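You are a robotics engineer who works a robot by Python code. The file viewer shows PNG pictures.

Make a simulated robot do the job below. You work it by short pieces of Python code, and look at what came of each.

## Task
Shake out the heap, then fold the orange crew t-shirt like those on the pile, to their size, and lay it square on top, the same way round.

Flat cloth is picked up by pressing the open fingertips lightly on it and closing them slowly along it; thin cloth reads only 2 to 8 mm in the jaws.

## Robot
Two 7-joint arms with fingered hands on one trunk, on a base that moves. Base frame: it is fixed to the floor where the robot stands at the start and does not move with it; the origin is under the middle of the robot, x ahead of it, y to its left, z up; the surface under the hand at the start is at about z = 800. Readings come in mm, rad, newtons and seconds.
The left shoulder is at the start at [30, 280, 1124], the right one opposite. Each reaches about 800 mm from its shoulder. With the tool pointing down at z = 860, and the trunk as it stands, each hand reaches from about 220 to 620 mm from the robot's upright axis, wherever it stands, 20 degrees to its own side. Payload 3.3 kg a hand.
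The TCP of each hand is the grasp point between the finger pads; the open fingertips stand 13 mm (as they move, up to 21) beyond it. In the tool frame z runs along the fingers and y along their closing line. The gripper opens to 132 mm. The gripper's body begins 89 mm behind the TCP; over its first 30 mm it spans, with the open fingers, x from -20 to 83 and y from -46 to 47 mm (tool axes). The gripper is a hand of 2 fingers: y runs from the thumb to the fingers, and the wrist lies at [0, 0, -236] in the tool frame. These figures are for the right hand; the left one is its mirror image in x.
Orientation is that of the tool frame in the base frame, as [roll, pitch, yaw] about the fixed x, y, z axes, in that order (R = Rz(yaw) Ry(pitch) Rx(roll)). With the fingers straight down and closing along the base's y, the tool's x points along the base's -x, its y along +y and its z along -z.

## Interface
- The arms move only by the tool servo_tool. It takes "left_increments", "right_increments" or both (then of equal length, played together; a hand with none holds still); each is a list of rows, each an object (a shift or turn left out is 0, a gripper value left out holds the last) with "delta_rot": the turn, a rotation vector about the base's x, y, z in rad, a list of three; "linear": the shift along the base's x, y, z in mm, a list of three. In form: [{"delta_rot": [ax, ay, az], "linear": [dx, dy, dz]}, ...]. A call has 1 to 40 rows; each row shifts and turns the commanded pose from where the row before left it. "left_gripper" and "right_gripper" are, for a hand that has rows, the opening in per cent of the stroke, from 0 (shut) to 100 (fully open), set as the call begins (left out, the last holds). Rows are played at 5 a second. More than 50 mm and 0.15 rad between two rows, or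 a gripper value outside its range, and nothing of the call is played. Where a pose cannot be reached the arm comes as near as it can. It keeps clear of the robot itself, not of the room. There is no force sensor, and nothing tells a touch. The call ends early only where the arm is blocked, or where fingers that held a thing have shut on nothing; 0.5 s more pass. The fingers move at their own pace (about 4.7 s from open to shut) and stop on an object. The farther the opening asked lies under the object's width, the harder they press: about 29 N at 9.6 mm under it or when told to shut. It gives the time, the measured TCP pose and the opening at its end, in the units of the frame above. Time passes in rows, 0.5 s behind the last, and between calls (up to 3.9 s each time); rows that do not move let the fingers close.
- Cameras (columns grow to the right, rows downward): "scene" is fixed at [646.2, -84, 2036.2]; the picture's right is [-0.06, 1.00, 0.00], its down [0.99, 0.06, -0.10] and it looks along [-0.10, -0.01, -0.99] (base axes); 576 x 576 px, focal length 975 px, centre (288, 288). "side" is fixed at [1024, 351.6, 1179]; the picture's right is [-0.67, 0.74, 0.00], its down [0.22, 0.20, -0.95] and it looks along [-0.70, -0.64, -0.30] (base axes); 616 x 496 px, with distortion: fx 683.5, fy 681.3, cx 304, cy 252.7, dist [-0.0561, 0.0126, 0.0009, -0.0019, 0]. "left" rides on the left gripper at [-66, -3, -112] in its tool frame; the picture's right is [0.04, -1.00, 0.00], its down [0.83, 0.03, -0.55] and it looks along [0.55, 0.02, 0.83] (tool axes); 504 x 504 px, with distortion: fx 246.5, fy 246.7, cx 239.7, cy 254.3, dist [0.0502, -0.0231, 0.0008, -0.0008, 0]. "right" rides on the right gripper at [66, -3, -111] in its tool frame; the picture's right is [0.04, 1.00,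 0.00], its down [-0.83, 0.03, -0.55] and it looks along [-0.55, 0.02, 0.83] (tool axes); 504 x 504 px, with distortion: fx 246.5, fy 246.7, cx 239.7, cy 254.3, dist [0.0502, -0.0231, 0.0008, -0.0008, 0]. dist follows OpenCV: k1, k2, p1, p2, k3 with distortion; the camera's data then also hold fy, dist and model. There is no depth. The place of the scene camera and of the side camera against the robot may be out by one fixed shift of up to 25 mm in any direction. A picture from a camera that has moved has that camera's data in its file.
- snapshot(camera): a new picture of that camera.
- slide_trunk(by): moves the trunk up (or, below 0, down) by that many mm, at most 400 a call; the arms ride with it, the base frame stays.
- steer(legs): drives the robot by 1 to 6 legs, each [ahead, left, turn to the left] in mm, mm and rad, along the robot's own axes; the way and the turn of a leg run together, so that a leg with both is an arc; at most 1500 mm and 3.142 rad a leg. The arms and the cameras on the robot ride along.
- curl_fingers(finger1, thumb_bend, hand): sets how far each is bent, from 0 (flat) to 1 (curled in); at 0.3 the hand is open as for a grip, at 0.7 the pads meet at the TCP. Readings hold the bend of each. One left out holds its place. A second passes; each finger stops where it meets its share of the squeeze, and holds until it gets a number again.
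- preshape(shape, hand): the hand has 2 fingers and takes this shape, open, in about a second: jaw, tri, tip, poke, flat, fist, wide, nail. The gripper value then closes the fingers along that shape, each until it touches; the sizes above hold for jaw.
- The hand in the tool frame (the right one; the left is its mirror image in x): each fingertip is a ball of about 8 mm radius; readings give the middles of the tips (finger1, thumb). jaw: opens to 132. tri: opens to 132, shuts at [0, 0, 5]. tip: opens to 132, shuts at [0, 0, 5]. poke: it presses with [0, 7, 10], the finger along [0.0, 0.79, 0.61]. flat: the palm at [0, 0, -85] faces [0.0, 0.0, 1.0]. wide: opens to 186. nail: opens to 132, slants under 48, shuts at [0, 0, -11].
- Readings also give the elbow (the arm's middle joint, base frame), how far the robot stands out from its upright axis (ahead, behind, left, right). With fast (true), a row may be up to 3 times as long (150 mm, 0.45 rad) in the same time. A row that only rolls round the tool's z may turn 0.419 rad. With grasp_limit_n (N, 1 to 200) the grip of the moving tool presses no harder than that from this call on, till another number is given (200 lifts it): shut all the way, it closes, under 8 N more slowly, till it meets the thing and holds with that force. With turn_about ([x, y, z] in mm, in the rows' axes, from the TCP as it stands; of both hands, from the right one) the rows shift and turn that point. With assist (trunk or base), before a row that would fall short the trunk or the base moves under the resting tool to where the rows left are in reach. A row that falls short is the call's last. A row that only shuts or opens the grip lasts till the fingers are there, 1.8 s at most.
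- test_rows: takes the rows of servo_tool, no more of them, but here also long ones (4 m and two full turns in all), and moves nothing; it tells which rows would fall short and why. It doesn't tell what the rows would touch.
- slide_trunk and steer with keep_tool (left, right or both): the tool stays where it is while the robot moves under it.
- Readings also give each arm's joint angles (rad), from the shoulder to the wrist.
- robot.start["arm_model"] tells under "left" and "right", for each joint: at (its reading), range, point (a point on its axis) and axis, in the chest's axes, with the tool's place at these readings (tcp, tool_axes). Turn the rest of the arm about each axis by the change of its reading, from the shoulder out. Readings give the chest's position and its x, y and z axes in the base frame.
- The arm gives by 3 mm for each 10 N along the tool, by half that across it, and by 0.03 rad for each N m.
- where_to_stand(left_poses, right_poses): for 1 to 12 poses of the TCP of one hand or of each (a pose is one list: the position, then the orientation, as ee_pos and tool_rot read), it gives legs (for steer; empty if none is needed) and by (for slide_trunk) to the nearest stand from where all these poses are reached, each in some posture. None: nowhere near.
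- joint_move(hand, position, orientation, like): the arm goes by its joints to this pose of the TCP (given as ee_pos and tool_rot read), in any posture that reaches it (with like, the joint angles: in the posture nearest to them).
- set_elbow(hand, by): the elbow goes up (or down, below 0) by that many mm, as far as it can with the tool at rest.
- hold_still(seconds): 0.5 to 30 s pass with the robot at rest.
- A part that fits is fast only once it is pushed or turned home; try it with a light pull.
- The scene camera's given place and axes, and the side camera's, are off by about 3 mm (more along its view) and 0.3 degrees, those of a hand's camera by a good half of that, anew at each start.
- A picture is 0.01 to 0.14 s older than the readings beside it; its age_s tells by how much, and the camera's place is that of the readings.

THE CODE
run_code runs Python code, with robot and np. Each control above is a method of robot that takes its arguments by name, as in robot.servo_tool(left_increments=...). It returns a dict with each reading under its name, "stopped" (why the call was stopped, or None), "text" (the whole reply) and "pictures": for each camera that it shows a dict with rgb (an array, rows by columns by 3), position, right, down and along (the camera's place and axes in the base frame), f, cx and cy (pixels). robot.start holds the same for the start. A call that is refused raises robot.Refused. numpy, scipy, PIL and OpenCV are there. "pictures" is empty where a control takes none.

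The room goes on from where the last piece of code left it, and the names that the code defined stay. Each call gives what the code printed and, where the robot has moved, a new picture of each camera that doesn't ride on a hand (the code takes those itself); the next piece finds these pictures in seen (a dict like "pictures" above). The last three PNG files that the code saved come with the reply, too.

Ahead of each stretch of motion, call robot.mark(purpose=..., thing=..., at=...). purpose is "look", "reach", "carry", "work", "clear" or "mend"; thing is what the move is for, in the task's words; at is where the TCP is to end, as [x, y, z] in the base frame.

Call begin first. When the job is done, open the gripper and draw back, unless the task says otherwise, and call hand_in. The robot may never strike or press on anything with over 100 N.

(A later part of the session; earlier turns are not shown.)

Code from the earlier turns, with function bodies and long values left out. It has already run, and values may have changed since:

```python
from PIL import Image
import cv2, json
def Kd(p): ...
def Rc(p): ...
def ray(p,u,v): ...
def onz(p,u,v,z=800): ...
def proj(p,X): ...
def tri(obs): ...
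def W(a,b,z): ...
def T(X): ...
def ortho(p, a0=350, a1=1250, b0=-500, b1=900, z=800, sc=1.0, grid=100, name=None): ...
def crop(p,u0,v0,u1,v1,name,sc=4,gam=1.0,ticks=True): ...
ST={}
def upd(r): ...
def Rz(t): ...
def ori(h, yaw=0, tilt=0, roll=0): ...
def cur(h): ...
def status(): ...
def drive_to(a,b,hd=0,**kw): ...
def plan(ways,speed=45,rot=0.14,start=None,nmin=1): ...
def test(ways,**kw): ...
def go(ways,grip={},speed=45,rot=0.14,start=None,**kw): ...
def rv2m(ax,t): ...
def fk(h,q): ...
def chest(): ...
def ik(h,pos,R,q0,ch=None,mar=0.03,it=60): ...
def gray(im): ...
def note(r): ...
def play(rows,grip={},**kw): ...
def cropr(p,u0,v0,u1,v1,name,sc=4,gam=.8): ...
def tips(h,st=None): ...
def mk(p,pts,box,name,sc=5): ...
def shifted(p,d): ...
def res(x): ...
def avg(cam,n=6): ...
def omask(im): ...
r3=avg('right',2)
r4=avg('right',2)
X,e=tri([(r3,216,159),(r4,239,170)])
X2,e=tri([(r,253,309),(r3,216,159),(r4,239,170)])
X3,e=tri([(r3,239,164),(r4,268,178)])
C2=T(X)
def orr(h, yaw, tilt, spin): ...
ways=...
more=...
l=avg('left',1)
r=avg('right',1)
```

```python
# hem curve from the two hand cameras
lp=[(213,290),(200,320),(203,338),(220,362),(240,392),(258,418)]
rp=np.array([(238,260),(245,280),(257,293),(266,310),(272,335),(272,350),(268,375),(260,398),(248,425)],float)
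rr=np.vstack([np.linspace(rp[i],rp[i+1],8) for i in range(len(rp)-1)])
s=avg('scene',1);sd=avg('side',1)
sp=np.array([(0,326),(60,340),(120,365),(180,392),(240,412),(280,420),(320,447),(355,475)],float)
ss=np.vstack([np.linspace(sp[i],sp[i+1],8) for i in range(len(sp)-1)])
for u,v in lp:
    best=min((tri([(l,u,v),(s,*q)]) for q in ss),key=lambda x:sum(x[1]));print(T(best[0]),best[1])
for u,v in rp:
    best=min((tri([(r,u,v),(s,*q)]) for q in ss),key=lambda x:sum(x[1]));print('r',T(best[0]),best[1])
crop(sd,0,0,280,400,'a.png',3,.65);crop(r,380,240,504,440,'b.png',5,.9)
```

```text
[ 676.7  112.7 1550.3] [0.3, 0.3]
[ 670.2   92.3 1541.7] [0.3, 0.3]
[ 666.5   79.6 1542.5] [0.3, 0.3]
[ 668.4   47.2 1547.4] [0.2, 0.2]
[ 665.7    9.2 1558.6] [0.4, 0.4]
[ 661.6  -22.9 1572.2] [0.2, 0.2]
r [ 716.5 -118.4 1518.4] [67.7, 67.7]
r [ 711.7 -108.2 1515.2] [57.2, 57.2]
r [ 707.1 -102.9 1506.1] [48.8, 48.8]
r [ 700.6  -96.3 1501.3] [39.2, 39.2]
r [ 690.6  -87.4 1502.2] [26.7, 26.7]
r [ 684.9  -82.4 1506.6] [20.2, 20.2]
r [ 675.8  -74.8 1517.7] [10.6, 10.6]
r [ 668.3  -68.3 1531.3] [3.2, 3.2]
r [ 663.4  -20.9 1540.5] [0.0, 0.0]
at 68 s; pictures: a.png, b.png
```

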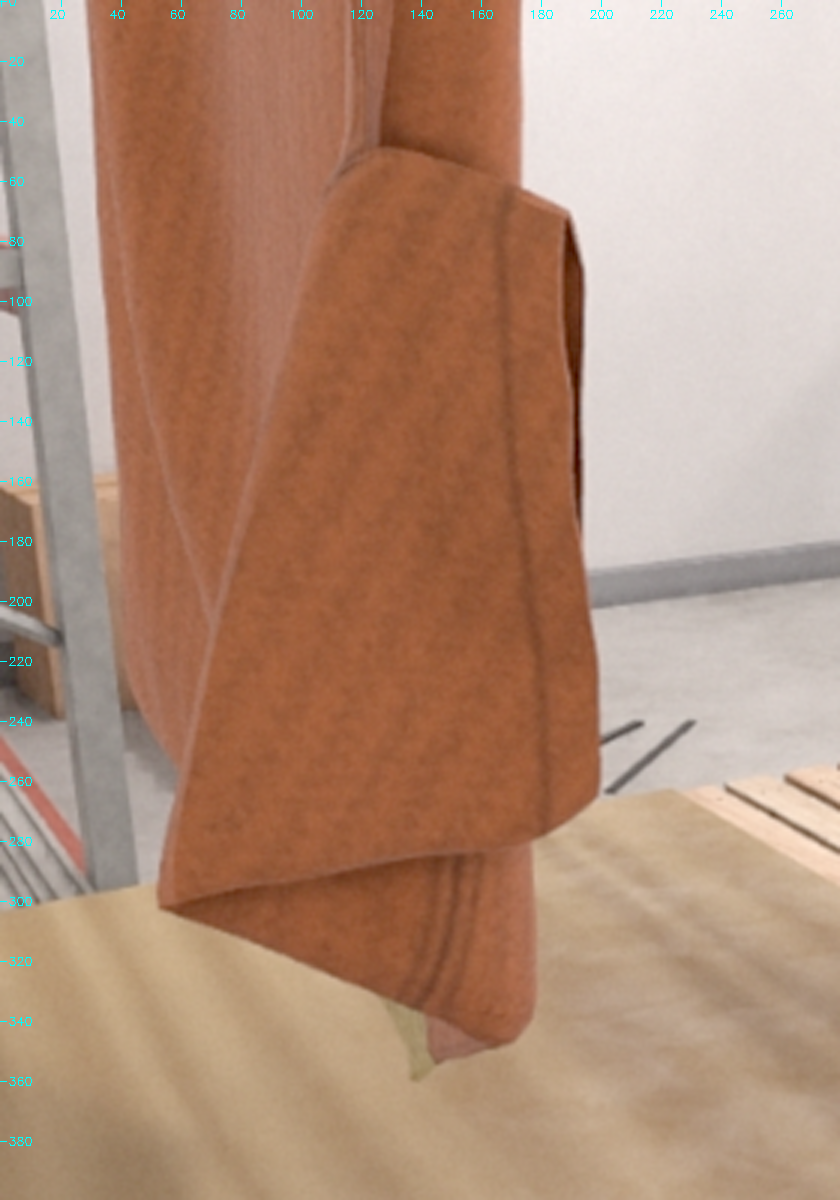

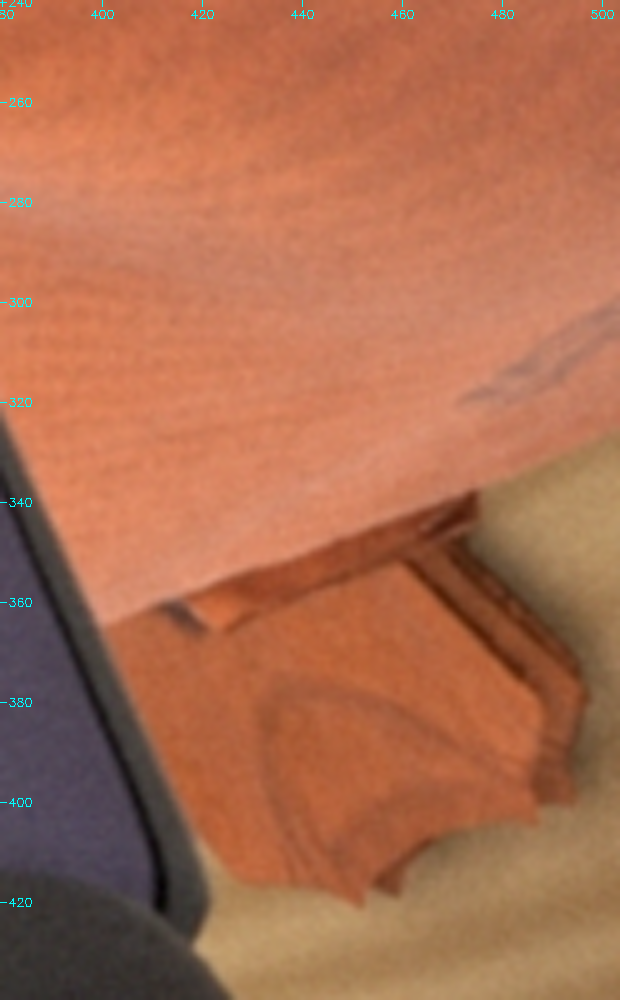

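```python
robot.mark(purpose='work',thing='t-shirt (shake out)',at=W(700,133,1560).tolist())
def row(a=0,b=0,z=0): return {'linear':W(a,b,z).tolist(),'delta_rot':[0,0,0]}
seq=[(0,4,0),(0,4,0)]
for i in range(3): seq+=[(85,0,75),(0,0,0),(-85,0,-75)] +([(0,0,0)] if i<2 else [])
seq+=[(0,0,0)]*2
rows={'left':[row(*x) for x in seq],'right':[row(x[0],-x[1],x[2]) for x in seq]}
t=robot.test_rows(left_increments=rows['left'],right_increments=rows['right']);print(t['text'])
if 'short' not in t['text']:
    play(rows,fast=True);status()
    l=avg('left',1);r=avg('right',1);crop(l,0,0,504,504,'a.png',1.6,.8);crop(r,0,0,504,504,'b.png',1.6,.8)
```

```text
every row is in reach
left fingertips at the last pose, as now bent (base frame): [[715.0, -48.0, 1547.0], [715.0, -48.0, 1560.0]]
right fingertips at the last pose, as now bent (base frame): [[617.0, -421.0, 1551.0], [622.0, -421.0, 1566.0]]
>> left joints allow a turn about the tool's z of: [2.618, -3.665] | right joints allow a turn about the tool's z of: [3.665, -2.443]
left T [ 700.   133.2 1559. ] dir [0.94, -0.16, -0.31] close [-0.3, 0.05, -0.95] w 0.0 q [2.7, 0.52, -1.7, 1.6, -1.24, -0.05, -0.56] elbow [ 336.1  345.4 1563. ]
right T [ 700.  -252.9 1559.6] dir [0.94, 0.16, -0.31] close [-0.3, -0.05, -0.95] w 0.0 q [2.66, 0.54, -1.64, 1.58, -1.26, -0.07, -0.6] elbow [ 336.5 -461.4 1557. ]
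base [193.4 -52.2   0. ] -0.7 chest [ 197.4  -55.1 1323.7] trunk [-606.0, 155.0] t 74.9 stopped None
at 75 s; pictures: scene, side, a.png, b.png
```

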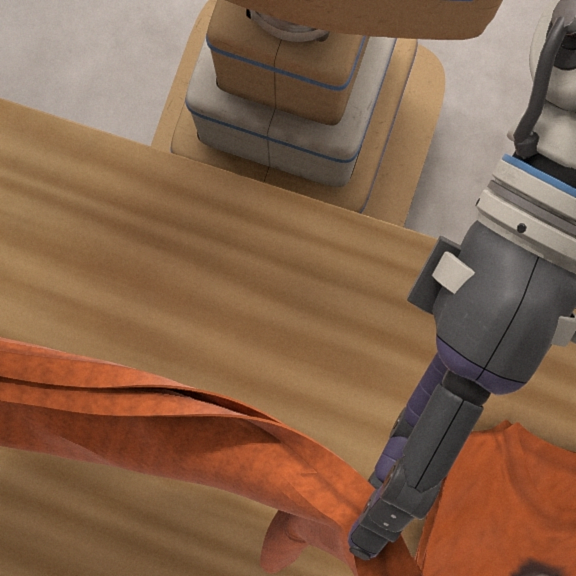

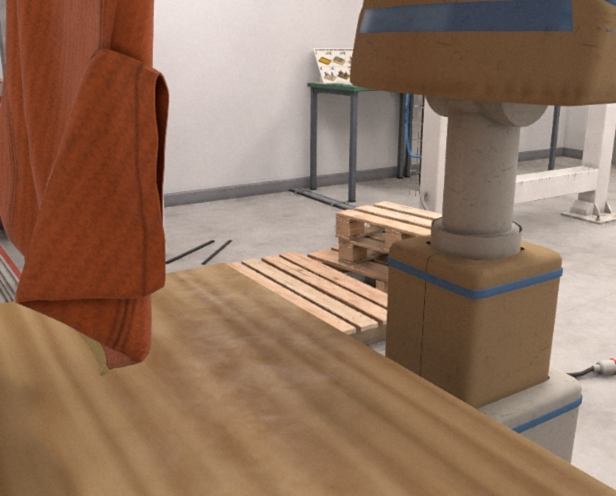

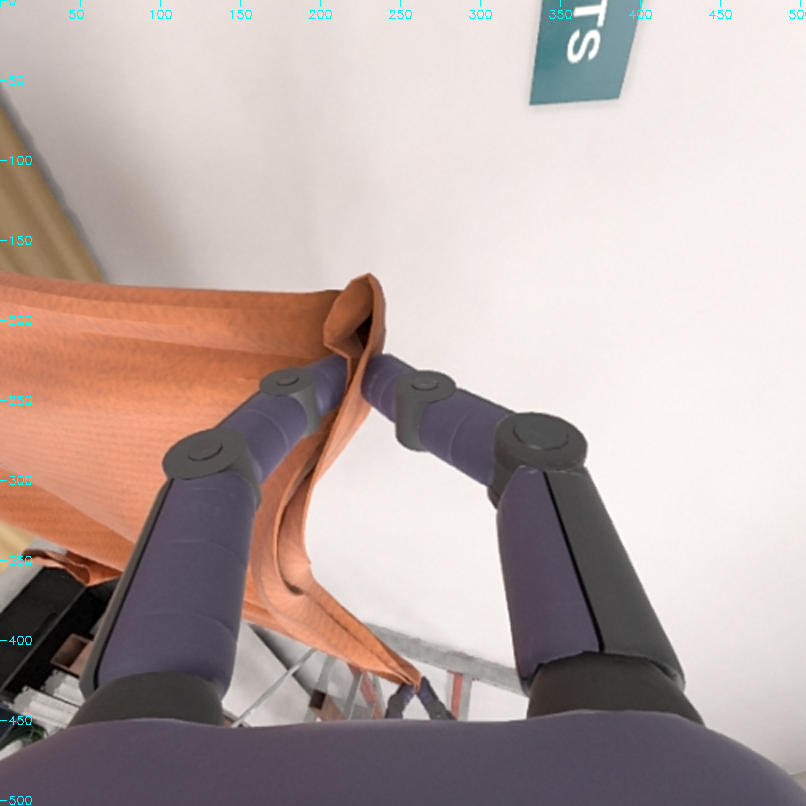

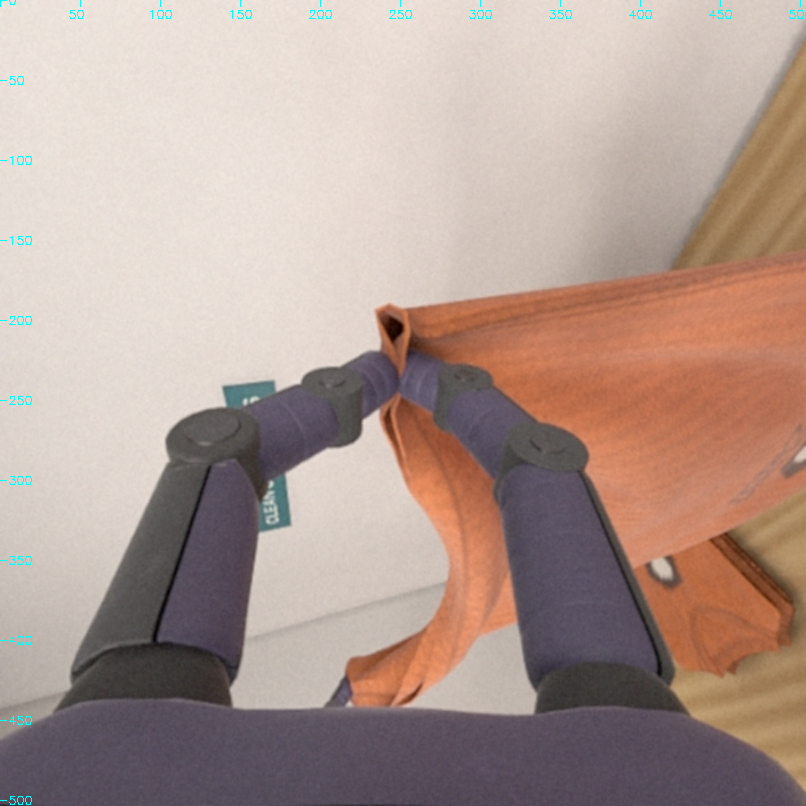

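```python
sd=avg('side',1);r=avg('right',1);l=avg('left',1)
crop(sd,0,0,280,400,'b.png',2.5,.65);crop(r,170,160,330,320,'c.png',5,.9)
o,d=ray(sd,137,360);oT,dT=T(o),T(d);print('collar',oT+dT*(15-oT[1])/dT[1])
import matplotlib;matplotlib.use('Agg');import matplotlib.pyplot as plt
def sim(seq,start=(700,1560),L=675,N=27,mu=.5,damp=.25,name='a.png'):
    pts=np.vstack([start,start+np.cumsum(seq,0)]);tt=np.arange(len(pts))*.2
    dt=.002;x=np.stack([np.full(N+1,start[0],float),start[1]-np.arange(N+1)*L/N],1);v=np.zeros_like(x);h=np.array(start,float)
    fig,ax=plt.subplots(figsize=(9,8));w=np.ones(N+1);w[0]=0;mx=0
    for i in range(int((tt[-1]+.8)/dt)):
        t=i*dt;g=np.array([np.interp(t,tt,pts[:,k]) for k in(0,1)]);h+=(g-h)*dt/.1
        v[:,1]-=9810*dt;v*=1-damp*dt;p=x+v*dt;p[0]=h
        pen=np.zeros(N+1)
        for _ in range(12):
            for o_ in(0,1):
                a=np.arange(o_,N,2);dd=p[a+1]-p[a];n=np.linalg.norm(dd,axis=1)[:,None];c=dd*(1-L/N/n)/(w[a]+w[a+1])[:,None]
                p[a]+=c*w[a][:,None];p[a+1]-=c*w[a+1][:,None]
            q=np.maximum(0,802-p[:,1]);pen+=q;p[:,1]+=q
        dx=p[:,0]-x[:,0];p[:,0]-=np.sign(dx)*np.minimum(abs(dx),mu*pen)
        v=(p-x)/dt;x=p;mx=max(mx,x[:,0].max())
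        if i%100==0: ax.plot(x[:,0],x[:,1],'-',lw=1);ax.text(*x[-1],f'{t:.1f}',fontsize=7)
    ax.set_aspect('equal');ax.grid();fig.savefig(name);plt.close(fig);print('max',mx,'end',x[0],x[-1])
seq=[(50,0),(70,0),(70,-10),(60,-30),(10,-60),(-30,-70),(-45,-70)]+[(-45,-48)]*8
sim(np.array(seq,float))
```

```text
collar [719.7  15.  875.5]
Traceback (most recent call last):
  File "code36", line 5, in <module>
    import matplotlib;matplotlib.use('Agg');import matplotlib.pyplot as plt
    ^^^^^^^^^^^^^^^^^
ModuleNotFoundError: No module named 'matplotlib'
at 80 s; pictures: b.png, c.png
```

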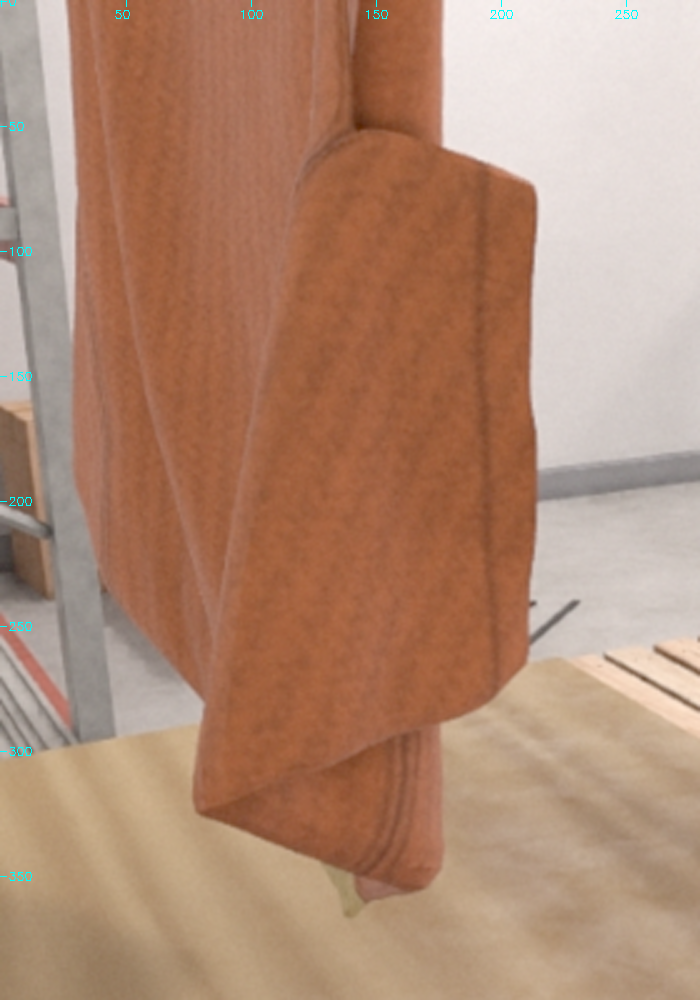

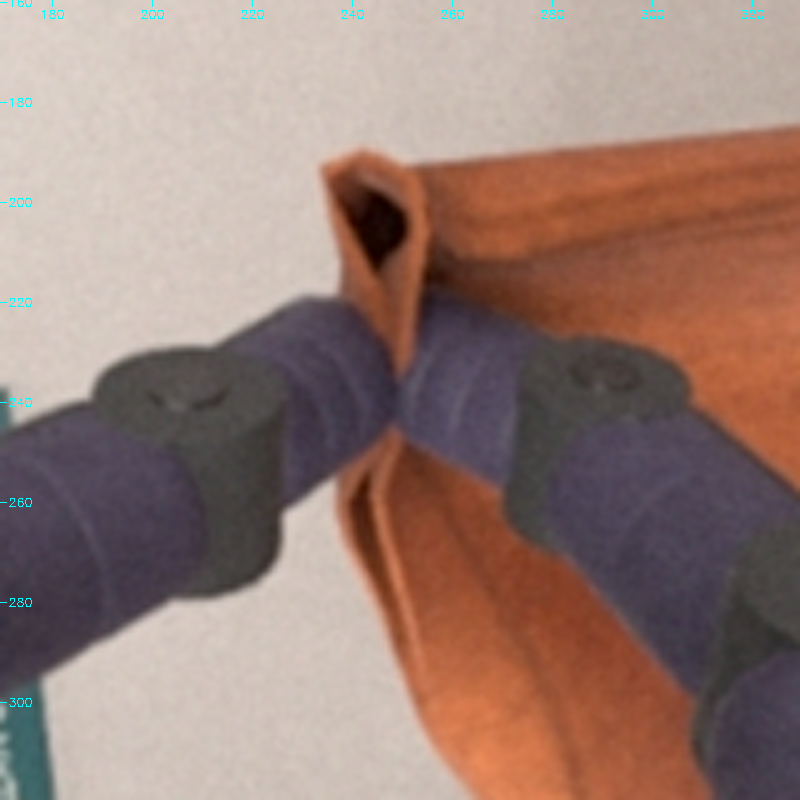

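```python
def sim(seq,start=(700,1560),L=680,N=27,mu=.5,damp=.25,name='a.png'):
    pts=np.vstack([start,start+np.cumsum(seq,0)]);tt=np.arange(len(pts))*.2
    dt=.002;x=np.stack([np.full(N+1,start[0],float),start[1]-np.arange(N+1)*L/N],1);v=np.zeros_like(x);h=np.array(start,float)
    im=np.full((850,950,3),255,np.uint8);w=np.ones(N+1);w[0]=0;mx=0;px=lambda x:np.stack([x[:,0]-300,1620-x[:,1]],1).astype(np.int32)
    for a in range(400,1300,100): cv2.line(im,(a-300,0),(a-300,850),(220,220,220));cv2.putText(im,str(a),(a-300,845),0,.4,(0,0,0))
    for i in range(int((tt[-1]+.8)/dt)):
        t=i*dt;g=np.array([np.interp(t,tt,pts[:,k]) for k in(0,1)]);h+=(g-h)*dt/.1
        v[:,1]-=9810*dt;v*=1-damp*dt;p=x+v*dt;p[0]=h
        pen=np.zeros(N+1)
        for _ in range(12):
            for o_ in(0,1):
                a=np.arange(o_,N,2);dd=p[a+1]-p[a];n=np.linalg.norm(dd,axis=1)[:,None];c=dd*(1-L/N/n)/(w[a]+w[a+1])[:,None]
                p[a]+=c*w[a][:,None];p[a+1]-=c*w[a+1][:,None]
            q=np.maximum(0,802-p[:,1]);pen+=q;p[:,1]+=q
        dx=p[:,0]-x[:,0];p[:,0]-=np.sign(dx)*np.minimum(abs(dx),mu*pen)
        v=(p-x)/dt;x=p;mx=max(mx,x[:,0].max())
        if i%100==0:
            col=[(200,0,0),(0,140,0),(0,0,200)][i//100%3];cv2.polylines(im,[px(x)],False,col,1,cv2.LINE_AA);cv2.putText(im,f'{t:.1f}',tuple(int(u) for u in px(x)[0]),0,.4,col)
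    Image.fromarray(im).save(name);print('max',round(mx),'end',x[0],x[-1])
seq=[(45,0),(65,0),(70,-8),(60,-25),(20,-50),(-20,-60),(-38,-55)]+[(-38,-43)]*10
sim(np.array(seq,float))
def both(a,z,tilt,half,bc=-60,yaw=10,spin=90): return {'left':((a,bc+half,z),orr('left',-yaw,tilt,spin)),'right':((a,bc-half,z),orr('right',yaw,tilt,spin))}
pts=np.array([700,1560.])+np.cumsum(seq,0);print(pts)
tl_=np.interp(np.arange(len(pts)),[-1,3,7,16],[72,88,72,32])
ways=[dict(both(a,z,t,193+min(i+1,5)),n=1,v=200,rot=.4) for i,((a,z),t) in enumerate(zip(pts,tl_))]
rows=plan(ways);print(robot.test_rows(left_increments=rows['left'],right_increments=rows['right'])['text'])
```

```text
max 1129 end [522. 932.] [1022.7  802. ]
[[ 745. 1560.]
 [ 810. 1560.]
 [ 880. 1552.]
 [ 940. 1527.]
 [ 960. 1477.]
 [ 940. 1417.]
 [ 902. 1362.]
 [ 864. 1319.]
 [ 826. 1276.]
 [ 788. 1233.]
 [ 750. 1190.]
 [ 712. 1147.]
 [ 674. 1104.]
 [ 636. 1061.]
 [ 598. 1018.]
 [ 560.  975.]
 [ 522.  932.]]
every row is in reach
left fingertips at the last pose, as now bent (base frame): [[535.0, 5.0, 920.0], [542.0, 2.0, 931.0]]
right fingertips at the last pose, as now bent (base frame): [[437.0, -381.0, 922.0], [443.0, -382.0, 931.0]]
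at 81 s; pictures: scene, side, a.png
```

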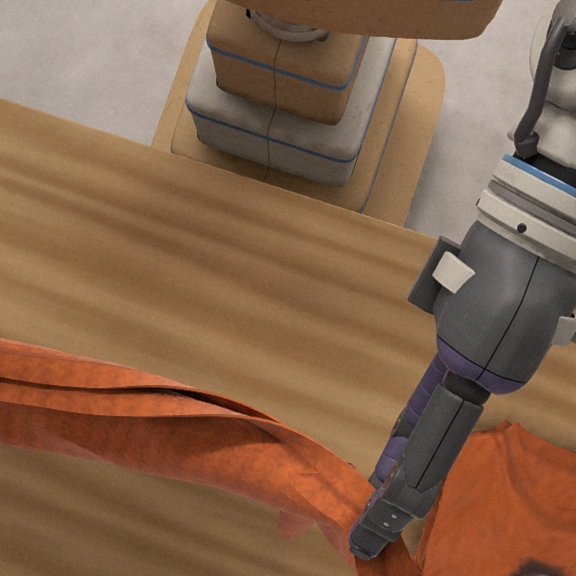

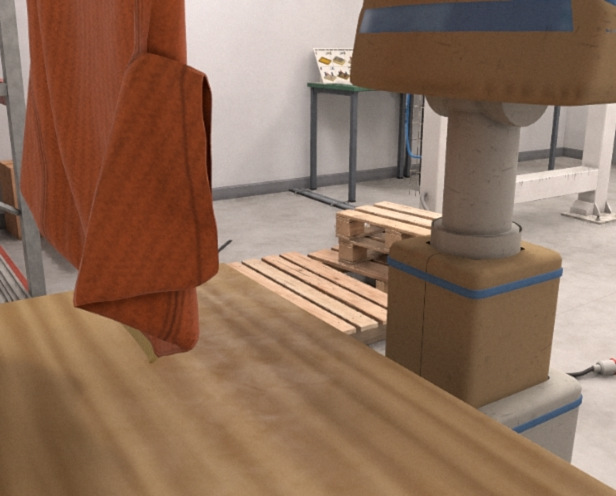

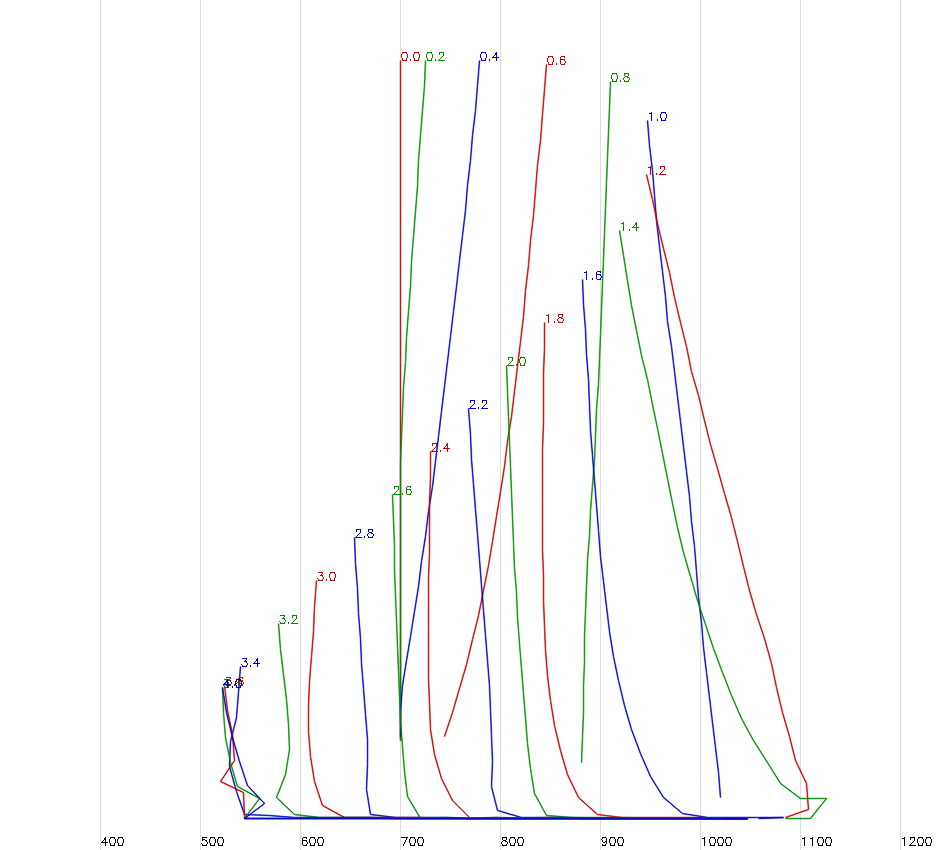

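```python
def simq(seq,start=(700,1560),L=680,N=17,mu=.5,damp=.25,sw=(0,0),tend=2.6):
    pts=np.vstack([start,start+np.cumsum(seq,0)]);tt=np.arange(len(pts))*.2
    from scipy.special import j0
    dt=.004;sarr=np.arange(N+1)*L/N;mode=j0(2.405*np.sqrt(np.maximum(0,1-sarr/L)))
    x=np.stack([start[0]+sw[0]*mode,start[1]-sarr],1);v=np.zeros_like(x);v[:,0]=sw[1]*4.6*mode;h=np.array(start,float)
    w=np.ones(N+1);w[0]=0;td=None
    for i in range(int(tend/dt)):
        t=i*dt;g=np.array([np.interp(t,tt,pts[:,k]) for k in(0,1)]);h+=(g-h)*dt/.1
        v[:,1]-=9810*dt;v*=1-damp*dt;p=x+v*dt;p[0]=h
        for _ in range(20):
            for o_ in(0,1):
                a=np.arange(o_,N,2);dd=p[a+1]-p[a];n=np.linalg.norm(dd,axis=1)[:,None];c=dd*(1-L/N/n)/(w[a]+w[a+1])[:,None]
                p[a]+=c*w[a][:,None];p[a+1]-=c*w[a+1][:,None]
        v=(p-x)/dt;x=p
        if x[-1,1]<802: return round(t,2),round(x[-1,0]),round(v[-1,0]),round(np.degrees(np.arctan2(*( (x[-1]-x[-4])*[1,-1]))))
for seq in ([(45,0),(65,0),(70,0),(60,0),(25,-10),(0,-35),(-20,-55)],[(45,0),(65,0),(70,0),(60,0),(25,-5),(0,-25),(-25,-50)],[(55,0),(70,0),(75,0),(65,0),(0,-15),(0,-35),(-25,-55)],[(50,0),(55,0),(55,0),(55,0),(50,-10),(0,-25),(-20,-55)]):
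    print(seq,[simq(np.array(seq+[(-45,-45)]*6,float),sw=sw) for sw in [(0,0),(20,0),(-20,0),(0,20),(0,-20)]])
```

```text
[(45, 0), (65, 0), (70, 0), (60, 0), (25, -10), (0, -35), (-20, -55)] [(1.47, 1083, -534, 18), (1.48, 1091, -590, 19), (1.46, 1072, -495, 17), (1.48, 1085, -480, 18), (1.47, 1079, -601, 18)]
[(45, 0), (65, 0), (70, 0), (60, 0), (25, -5), (0, -25), (-25, -50)] [(1.53, 1045, -699, 14), (1.54, 1053, -756, 15), (1.52, 1037, -645, 13), (1.54, 1050, -651, 14), (1.53, 1040, -750, 13)]
[(55, 0), (70, 0), (75, 0), (65, 0), (0, -15), (0, -35), (-25, -55)] [(1.46, 1083, -846, 19), (1.46, 1091, -880, 20), (1.45, 1074, -812, 19), (1.46, 1085, -777, 19), (1.46, 1080, -915, 19)]
[(50, 0), (55, 0), (55, 0), (55, 0), (50, -10), (0, -25), (-20, -55)] [(1.52, 1067, -396, 22), (1.53, 1077, -467, 24), (1.51, 1058, -311, 21), (1.52, 1073, -356, 23), (1.51, 1064, -420, 22)]
at 81 s; pictures: none, as the robot has not moved
```

```python
seq=[(45,0),(65,0),(70,0),(60,0),(25,-12),(0,-37),(-20,-55),(-35,-55),(-40,-55)]+[(-42,-48)]*8
pts=np.array([700,1560.])+np.cumsum(seq,0);print(pts[-1])
tl_=np.interp(np.arange(len(pts)),[-1,3,8,16],[72,88,72,35])
ways=[dict(both(a,z,t,193+min(i+1,5)),n=1,v=200,rot=.4) for i,((a,z),t) in enumerate(zip(pts,tl_))]
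rows=plan(ways);t=robot.test_rows(left_increments=rows['left'],right_increments=rows['right']);print(t['text'])
if 'short' not in t['text']:
    robot.mark(purpose='work',thing='t-shirt (lay it flat)',at=W(pts[-1][0],138,pts[-1][1]).tolist())
    play(rows,fast=True);status()
    l=avg('left',2);r=avg('right',2);crop(l,0,0,504,504,'a.png',2,.8);crop(r,0,0,504,504,'b.png',2,.8)
```

```text
[534. 962.]
left hand would fall short: row 5, 6 (row 5: the arm is stretched; short by 16.0 mm and 0.035 rad; another posture of the arm reaches the last pose; with assist the robot looks for a place from which the rows are in reach)
right hand would fall short: row 5, 6 (row 5: joint 3 at its end (1 is at the shoulder); short by 18.0 mm and 0.035 rad; another posture of the arm reaches the last pose; with assist the robot looks for a place from which the rows are in reach)
left fingertips at the last pose, as now bent (base frame): [[547.0, 2.0, 950.0], [553.0, -1.0, 961.0]]
right fingertips at the last pose, as now bent (base frame): [[449.0, -384.0, 952.0], [455.0, -384.0, 961.0]]
at 81 s; pictures: scene, side
```

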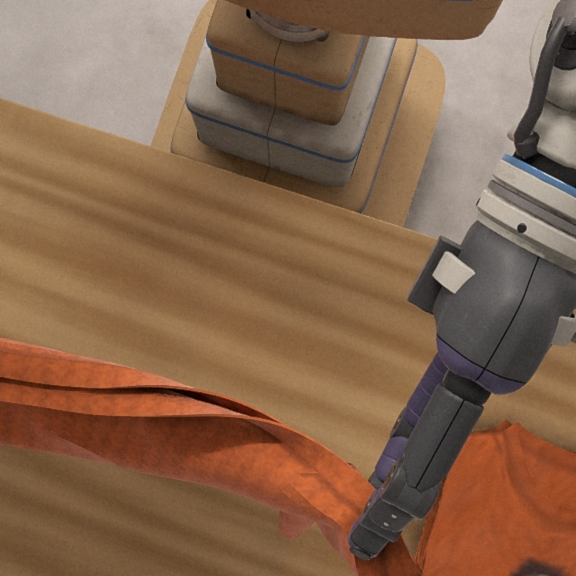

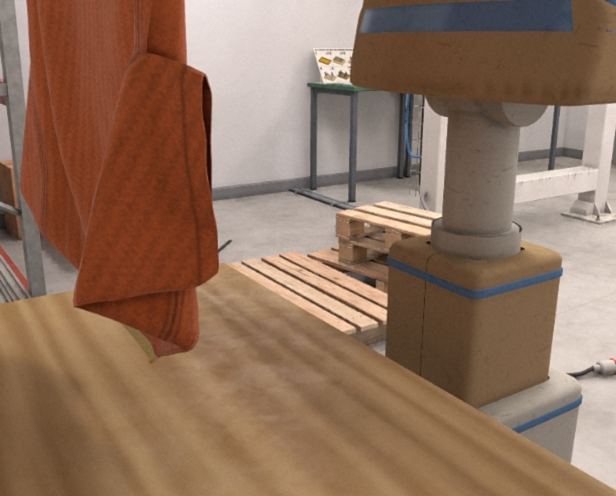

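```python
seq=[(45,-5),(62,-5),(66,-5),(55,-5),(20,-8),(0,-28),(-18,-50),(-33,-55),(-38,-55)]+[(-41,-48)]*8
print([simq(np.array(seq,float),sw=sw) for sw in [(0,0),(25,0),(-25,0),(0,25),(0,-25)]])
pts=np.array([700,1560.])+np.cumsum(seq,0);print(pts[4],pts[-1])
tl_=np.interp(np.arange(len(pts)),[-1,4,8,16],[72,95,76,35])
ways=[dict(both(a,z,t,193+min(i+1,5)),n=1,v=200,rot=.4) for i,((a,z),t) in enumerate(zip(pts,tl_))]
rows=plan(ways);t=robot.test_rows(left_increments=rows['left'],right_increments=rows['right']);print(t['text'])
if 'short' not in t['text']:
    robot.mark(purpose='work',thing='t-shirt (lay it flat)',at=W(pts[-1][0],138,pts[-1][1]).tolist())
    play(rows,fast=True);status()
    l=avg('left',2);r=avg('right',2);crop(l,0,0,504,504,'a.png',2,.8);crop(r,0,0,504,504,'b.png',2,.8)
```

```text
[(1.44, 1070, -439, 18), (1.45, 1082, -495, 20), (1.42, 1056, -403, 16), (1.44, 1071, -366, 18), (1.44, 1068, -525, 18)]
[ 948. 1532.] [531. 960.]
every row is in reach
left fingertips at the last pose, as now bent (base frame): [[544.0, 3.0, 948.0], [551.0, 0.0, 959.0]]
right fingertips at the last pose, as now bent (base frame): [[446.0, -383.0, 950.0], [452.0, -383.0, 959.0]]
>> left joints allow a turn about the tool's z of: [2.618, -4.014] | right joints allow a turn about the tool's z of: [4.014, -2.618]
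STOPPED stopped in row 3 (left hand): the arm was blocked; the commanded pose is now the measured one
left T [ 769.2  134.2 1555.1] dir [0.96, -0.17, -0.2] close [-0.2, 0.04, -0.98] w 0.0 q [2.54, 0.51, -1.75, 1.48, -1.03, -0.22, -0.7] elbow [ 374.5  340.8 1541. ]
right T [ 770.2 -253.7 1554.1] dir [0.96, 0.18, -0.21] close [-0.2, -0.04, -0.98] w 0.0 q [2.49, 0.52, -1.69, 1.46, -1.03, -0.22, -0.76] elbow [ 375.7 -457.4 1533. ]
base [193.4 -52.2   0. ] -0.7 chest [ 194.   -55.4 1323.6] trunk [-606.0, 155.0] t 81.6 stopped stopped in row 3 (left hand): the arm was blocked; the commanded pose is now the measured one
at 82 s; pictures: scene, side, a.png, b.png
```

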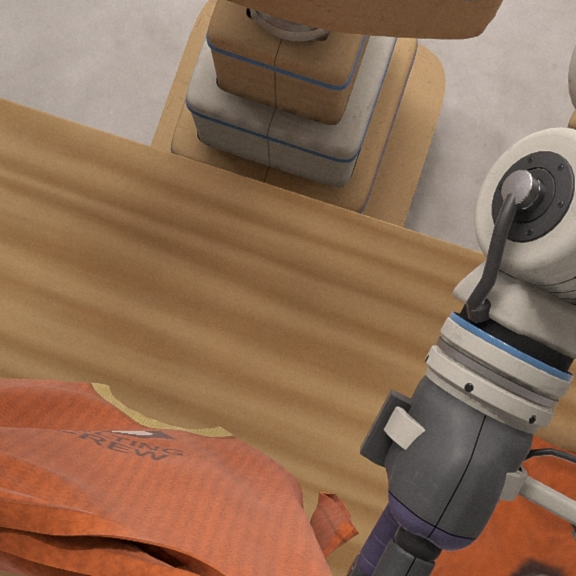

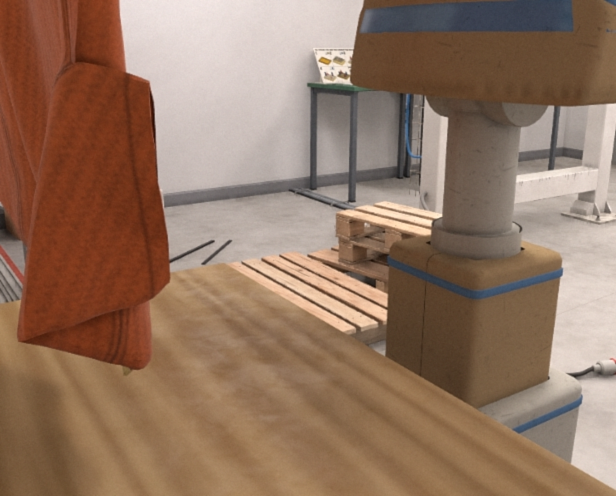

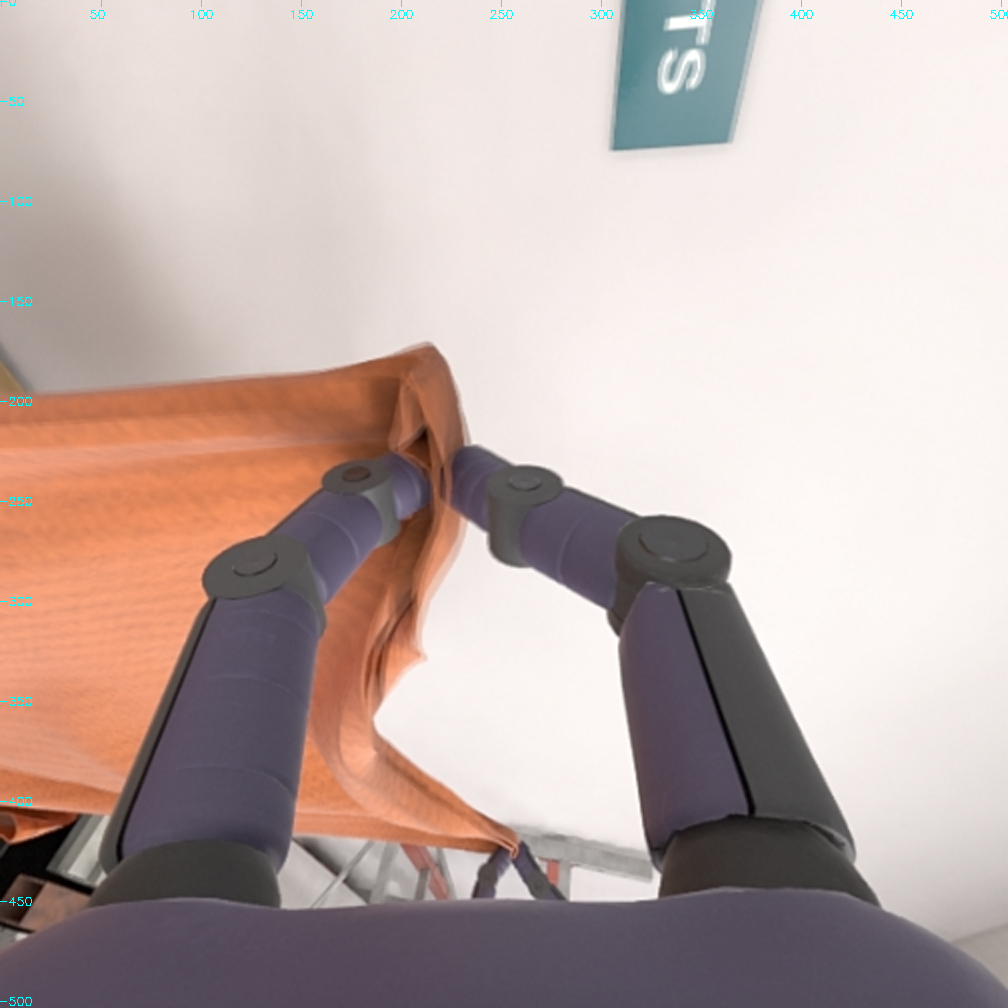

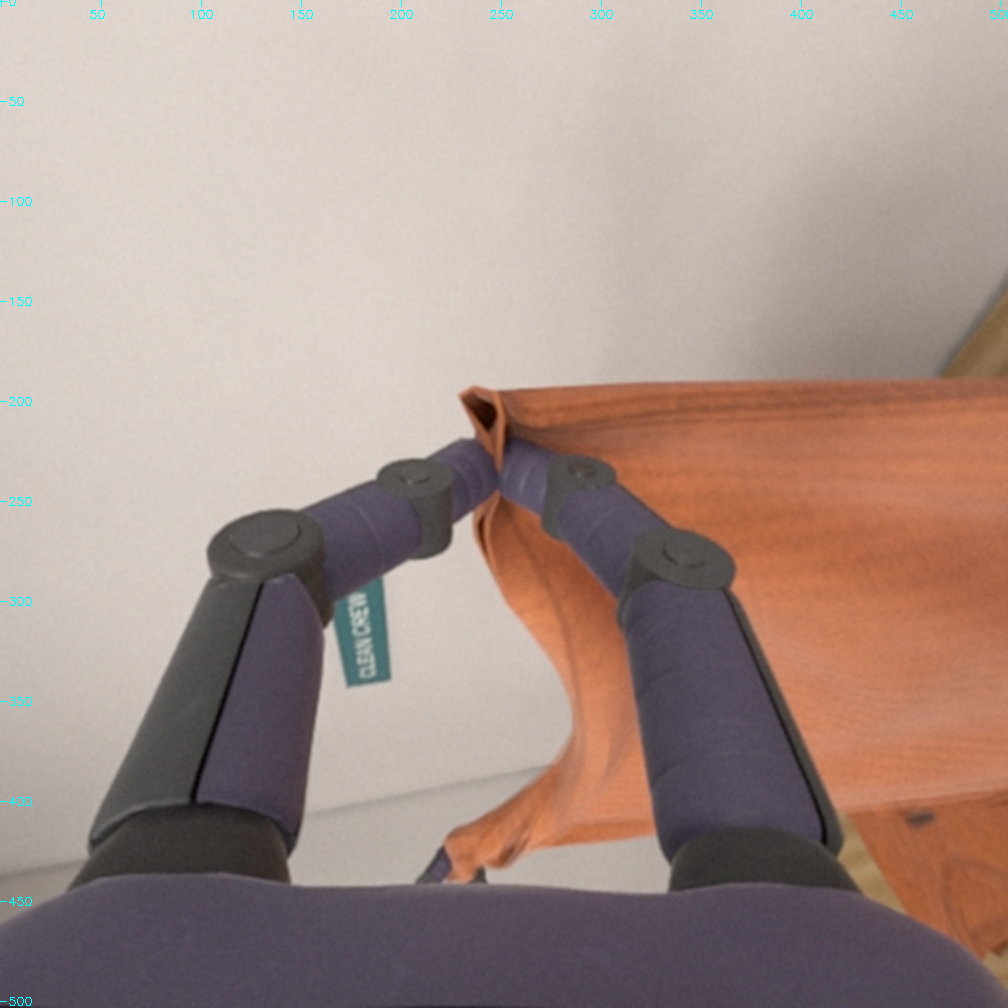

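```python
robot.mark(purpose='mend',thing='t-shirt (lay it flat)',at=W(840,134,1555).tolist())
note(drive_to(262,-58));note(upd(robot.hold_still(seconds=6)));status()
l=avg('left',1);r=avg('right',1);crop(l,0,0,504,504,'a.png',2,.8);crop(r,0,0,504,504,'b.png',2,.8)
```

```text
left T [ 841.4  134.5 1552.8] dir [0.97, -0.16, -0.21] close [-0.2, 0.04, -0.98] w 0.0 q [2.53, 0.51, -1.75, 1.48, -1.02, -0.22, -0.7] elbow [ 439.5  336.9 1541. ]
right T [ 846.5 -252.7 1551.6] dir [0.96, 0.18, -0.21] close [-0.21, -0.04, -0.98] w 0.0 q [2.49, 0.52, -1.69, 1.46, -1.03, -0.22, -0.76] elbow [ 449.  -461.1 1533. ]
base [260.8 -57.6   0. ] 0.1 chest [ 267.2  -61.  1323.5] trunk [-605.0, 156.0] t 90.4 stopped None
at 91 s; pictures: scene, side, a.png, b.png
```

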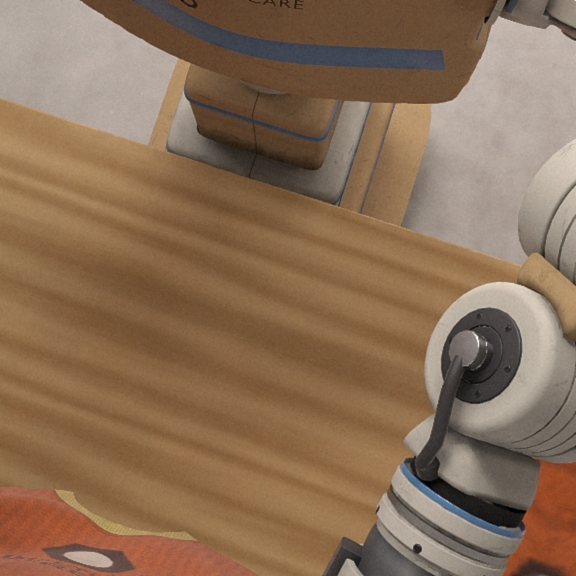

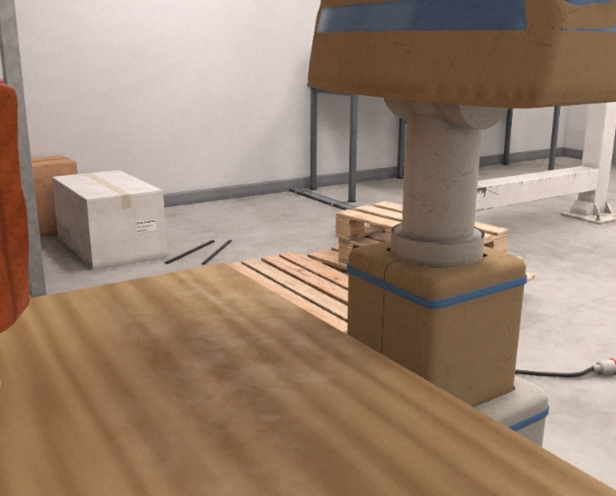

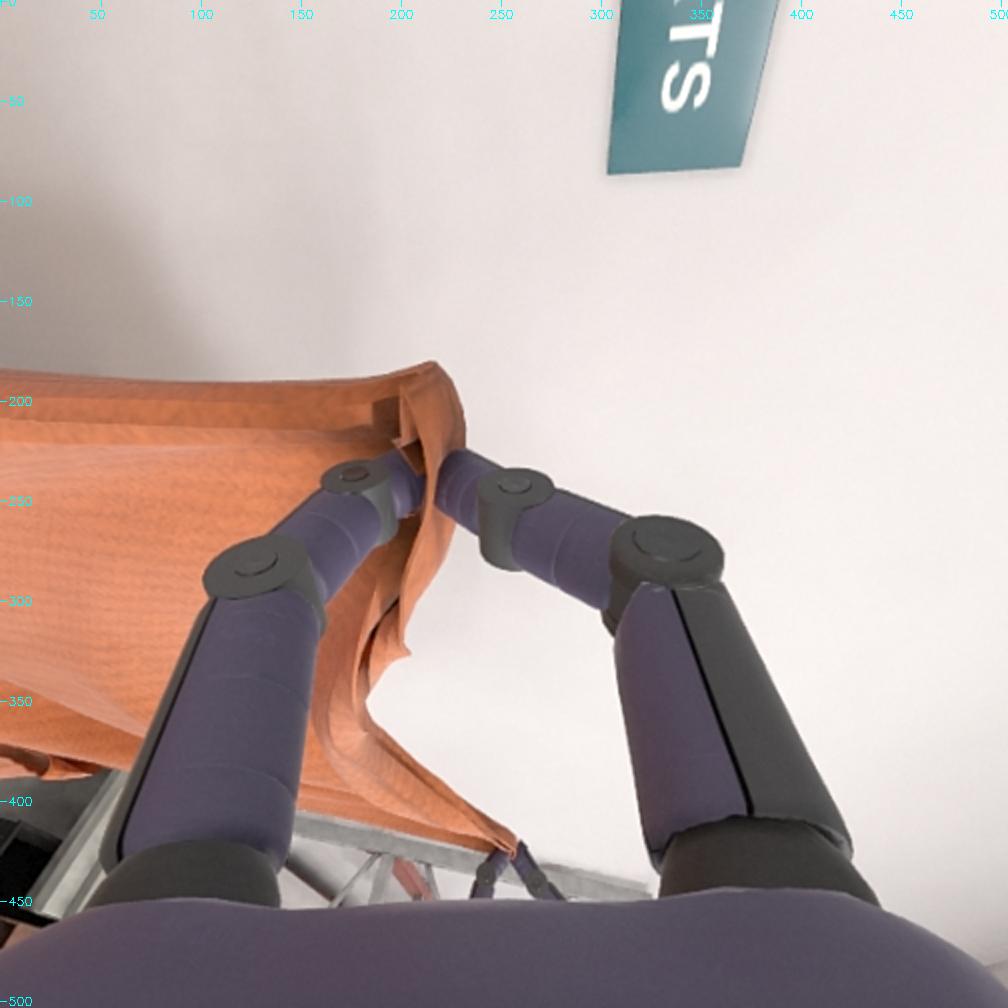

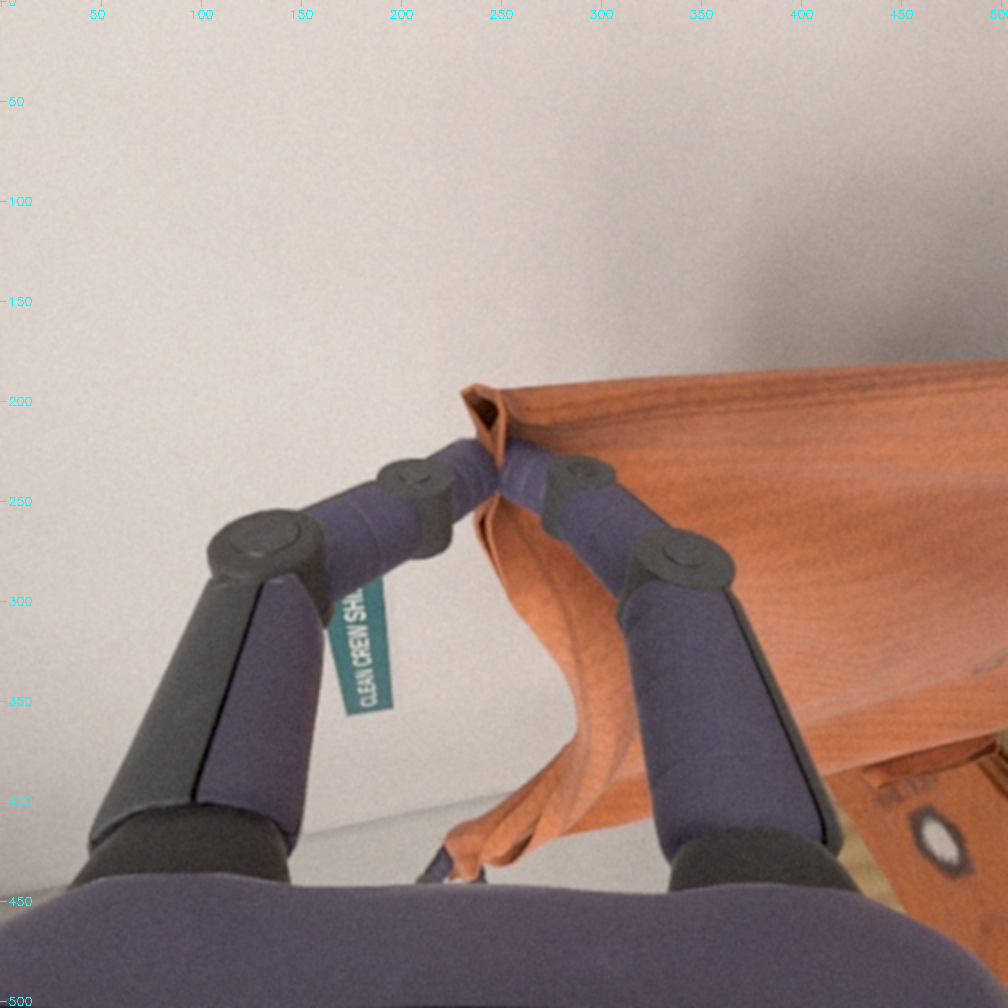

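```python
l=avg('left',2);r=avg('right',2);s=avg('scene',1)
crop(l,130,160,300,440,'a.png',4,.85);crop(r,190,170,330,445,'b.png',4,.85);crop(s,0,470,260,576,'c.png',4,.9)
print(ST['left_fingertips'],ST['right_fingertips'])
for z in (870,900): print(T(onz(s,57,491,z)),T(onz(s,197,537,z)))
```

```text
[[-0.5, 13.3, 9.8], [-0.4, 4.4, -0.3]] [[0.6, 8.2, 6.7], [0.6, -3.2, 3.1]]
[ 845.9 -139.5  870. ] [845.8  31.1 870. ]
[ 840.8 -133.8  900. ] [840.7  32.3 900. ]
at 92 s; pictures: a.png, b.png, c.png
```

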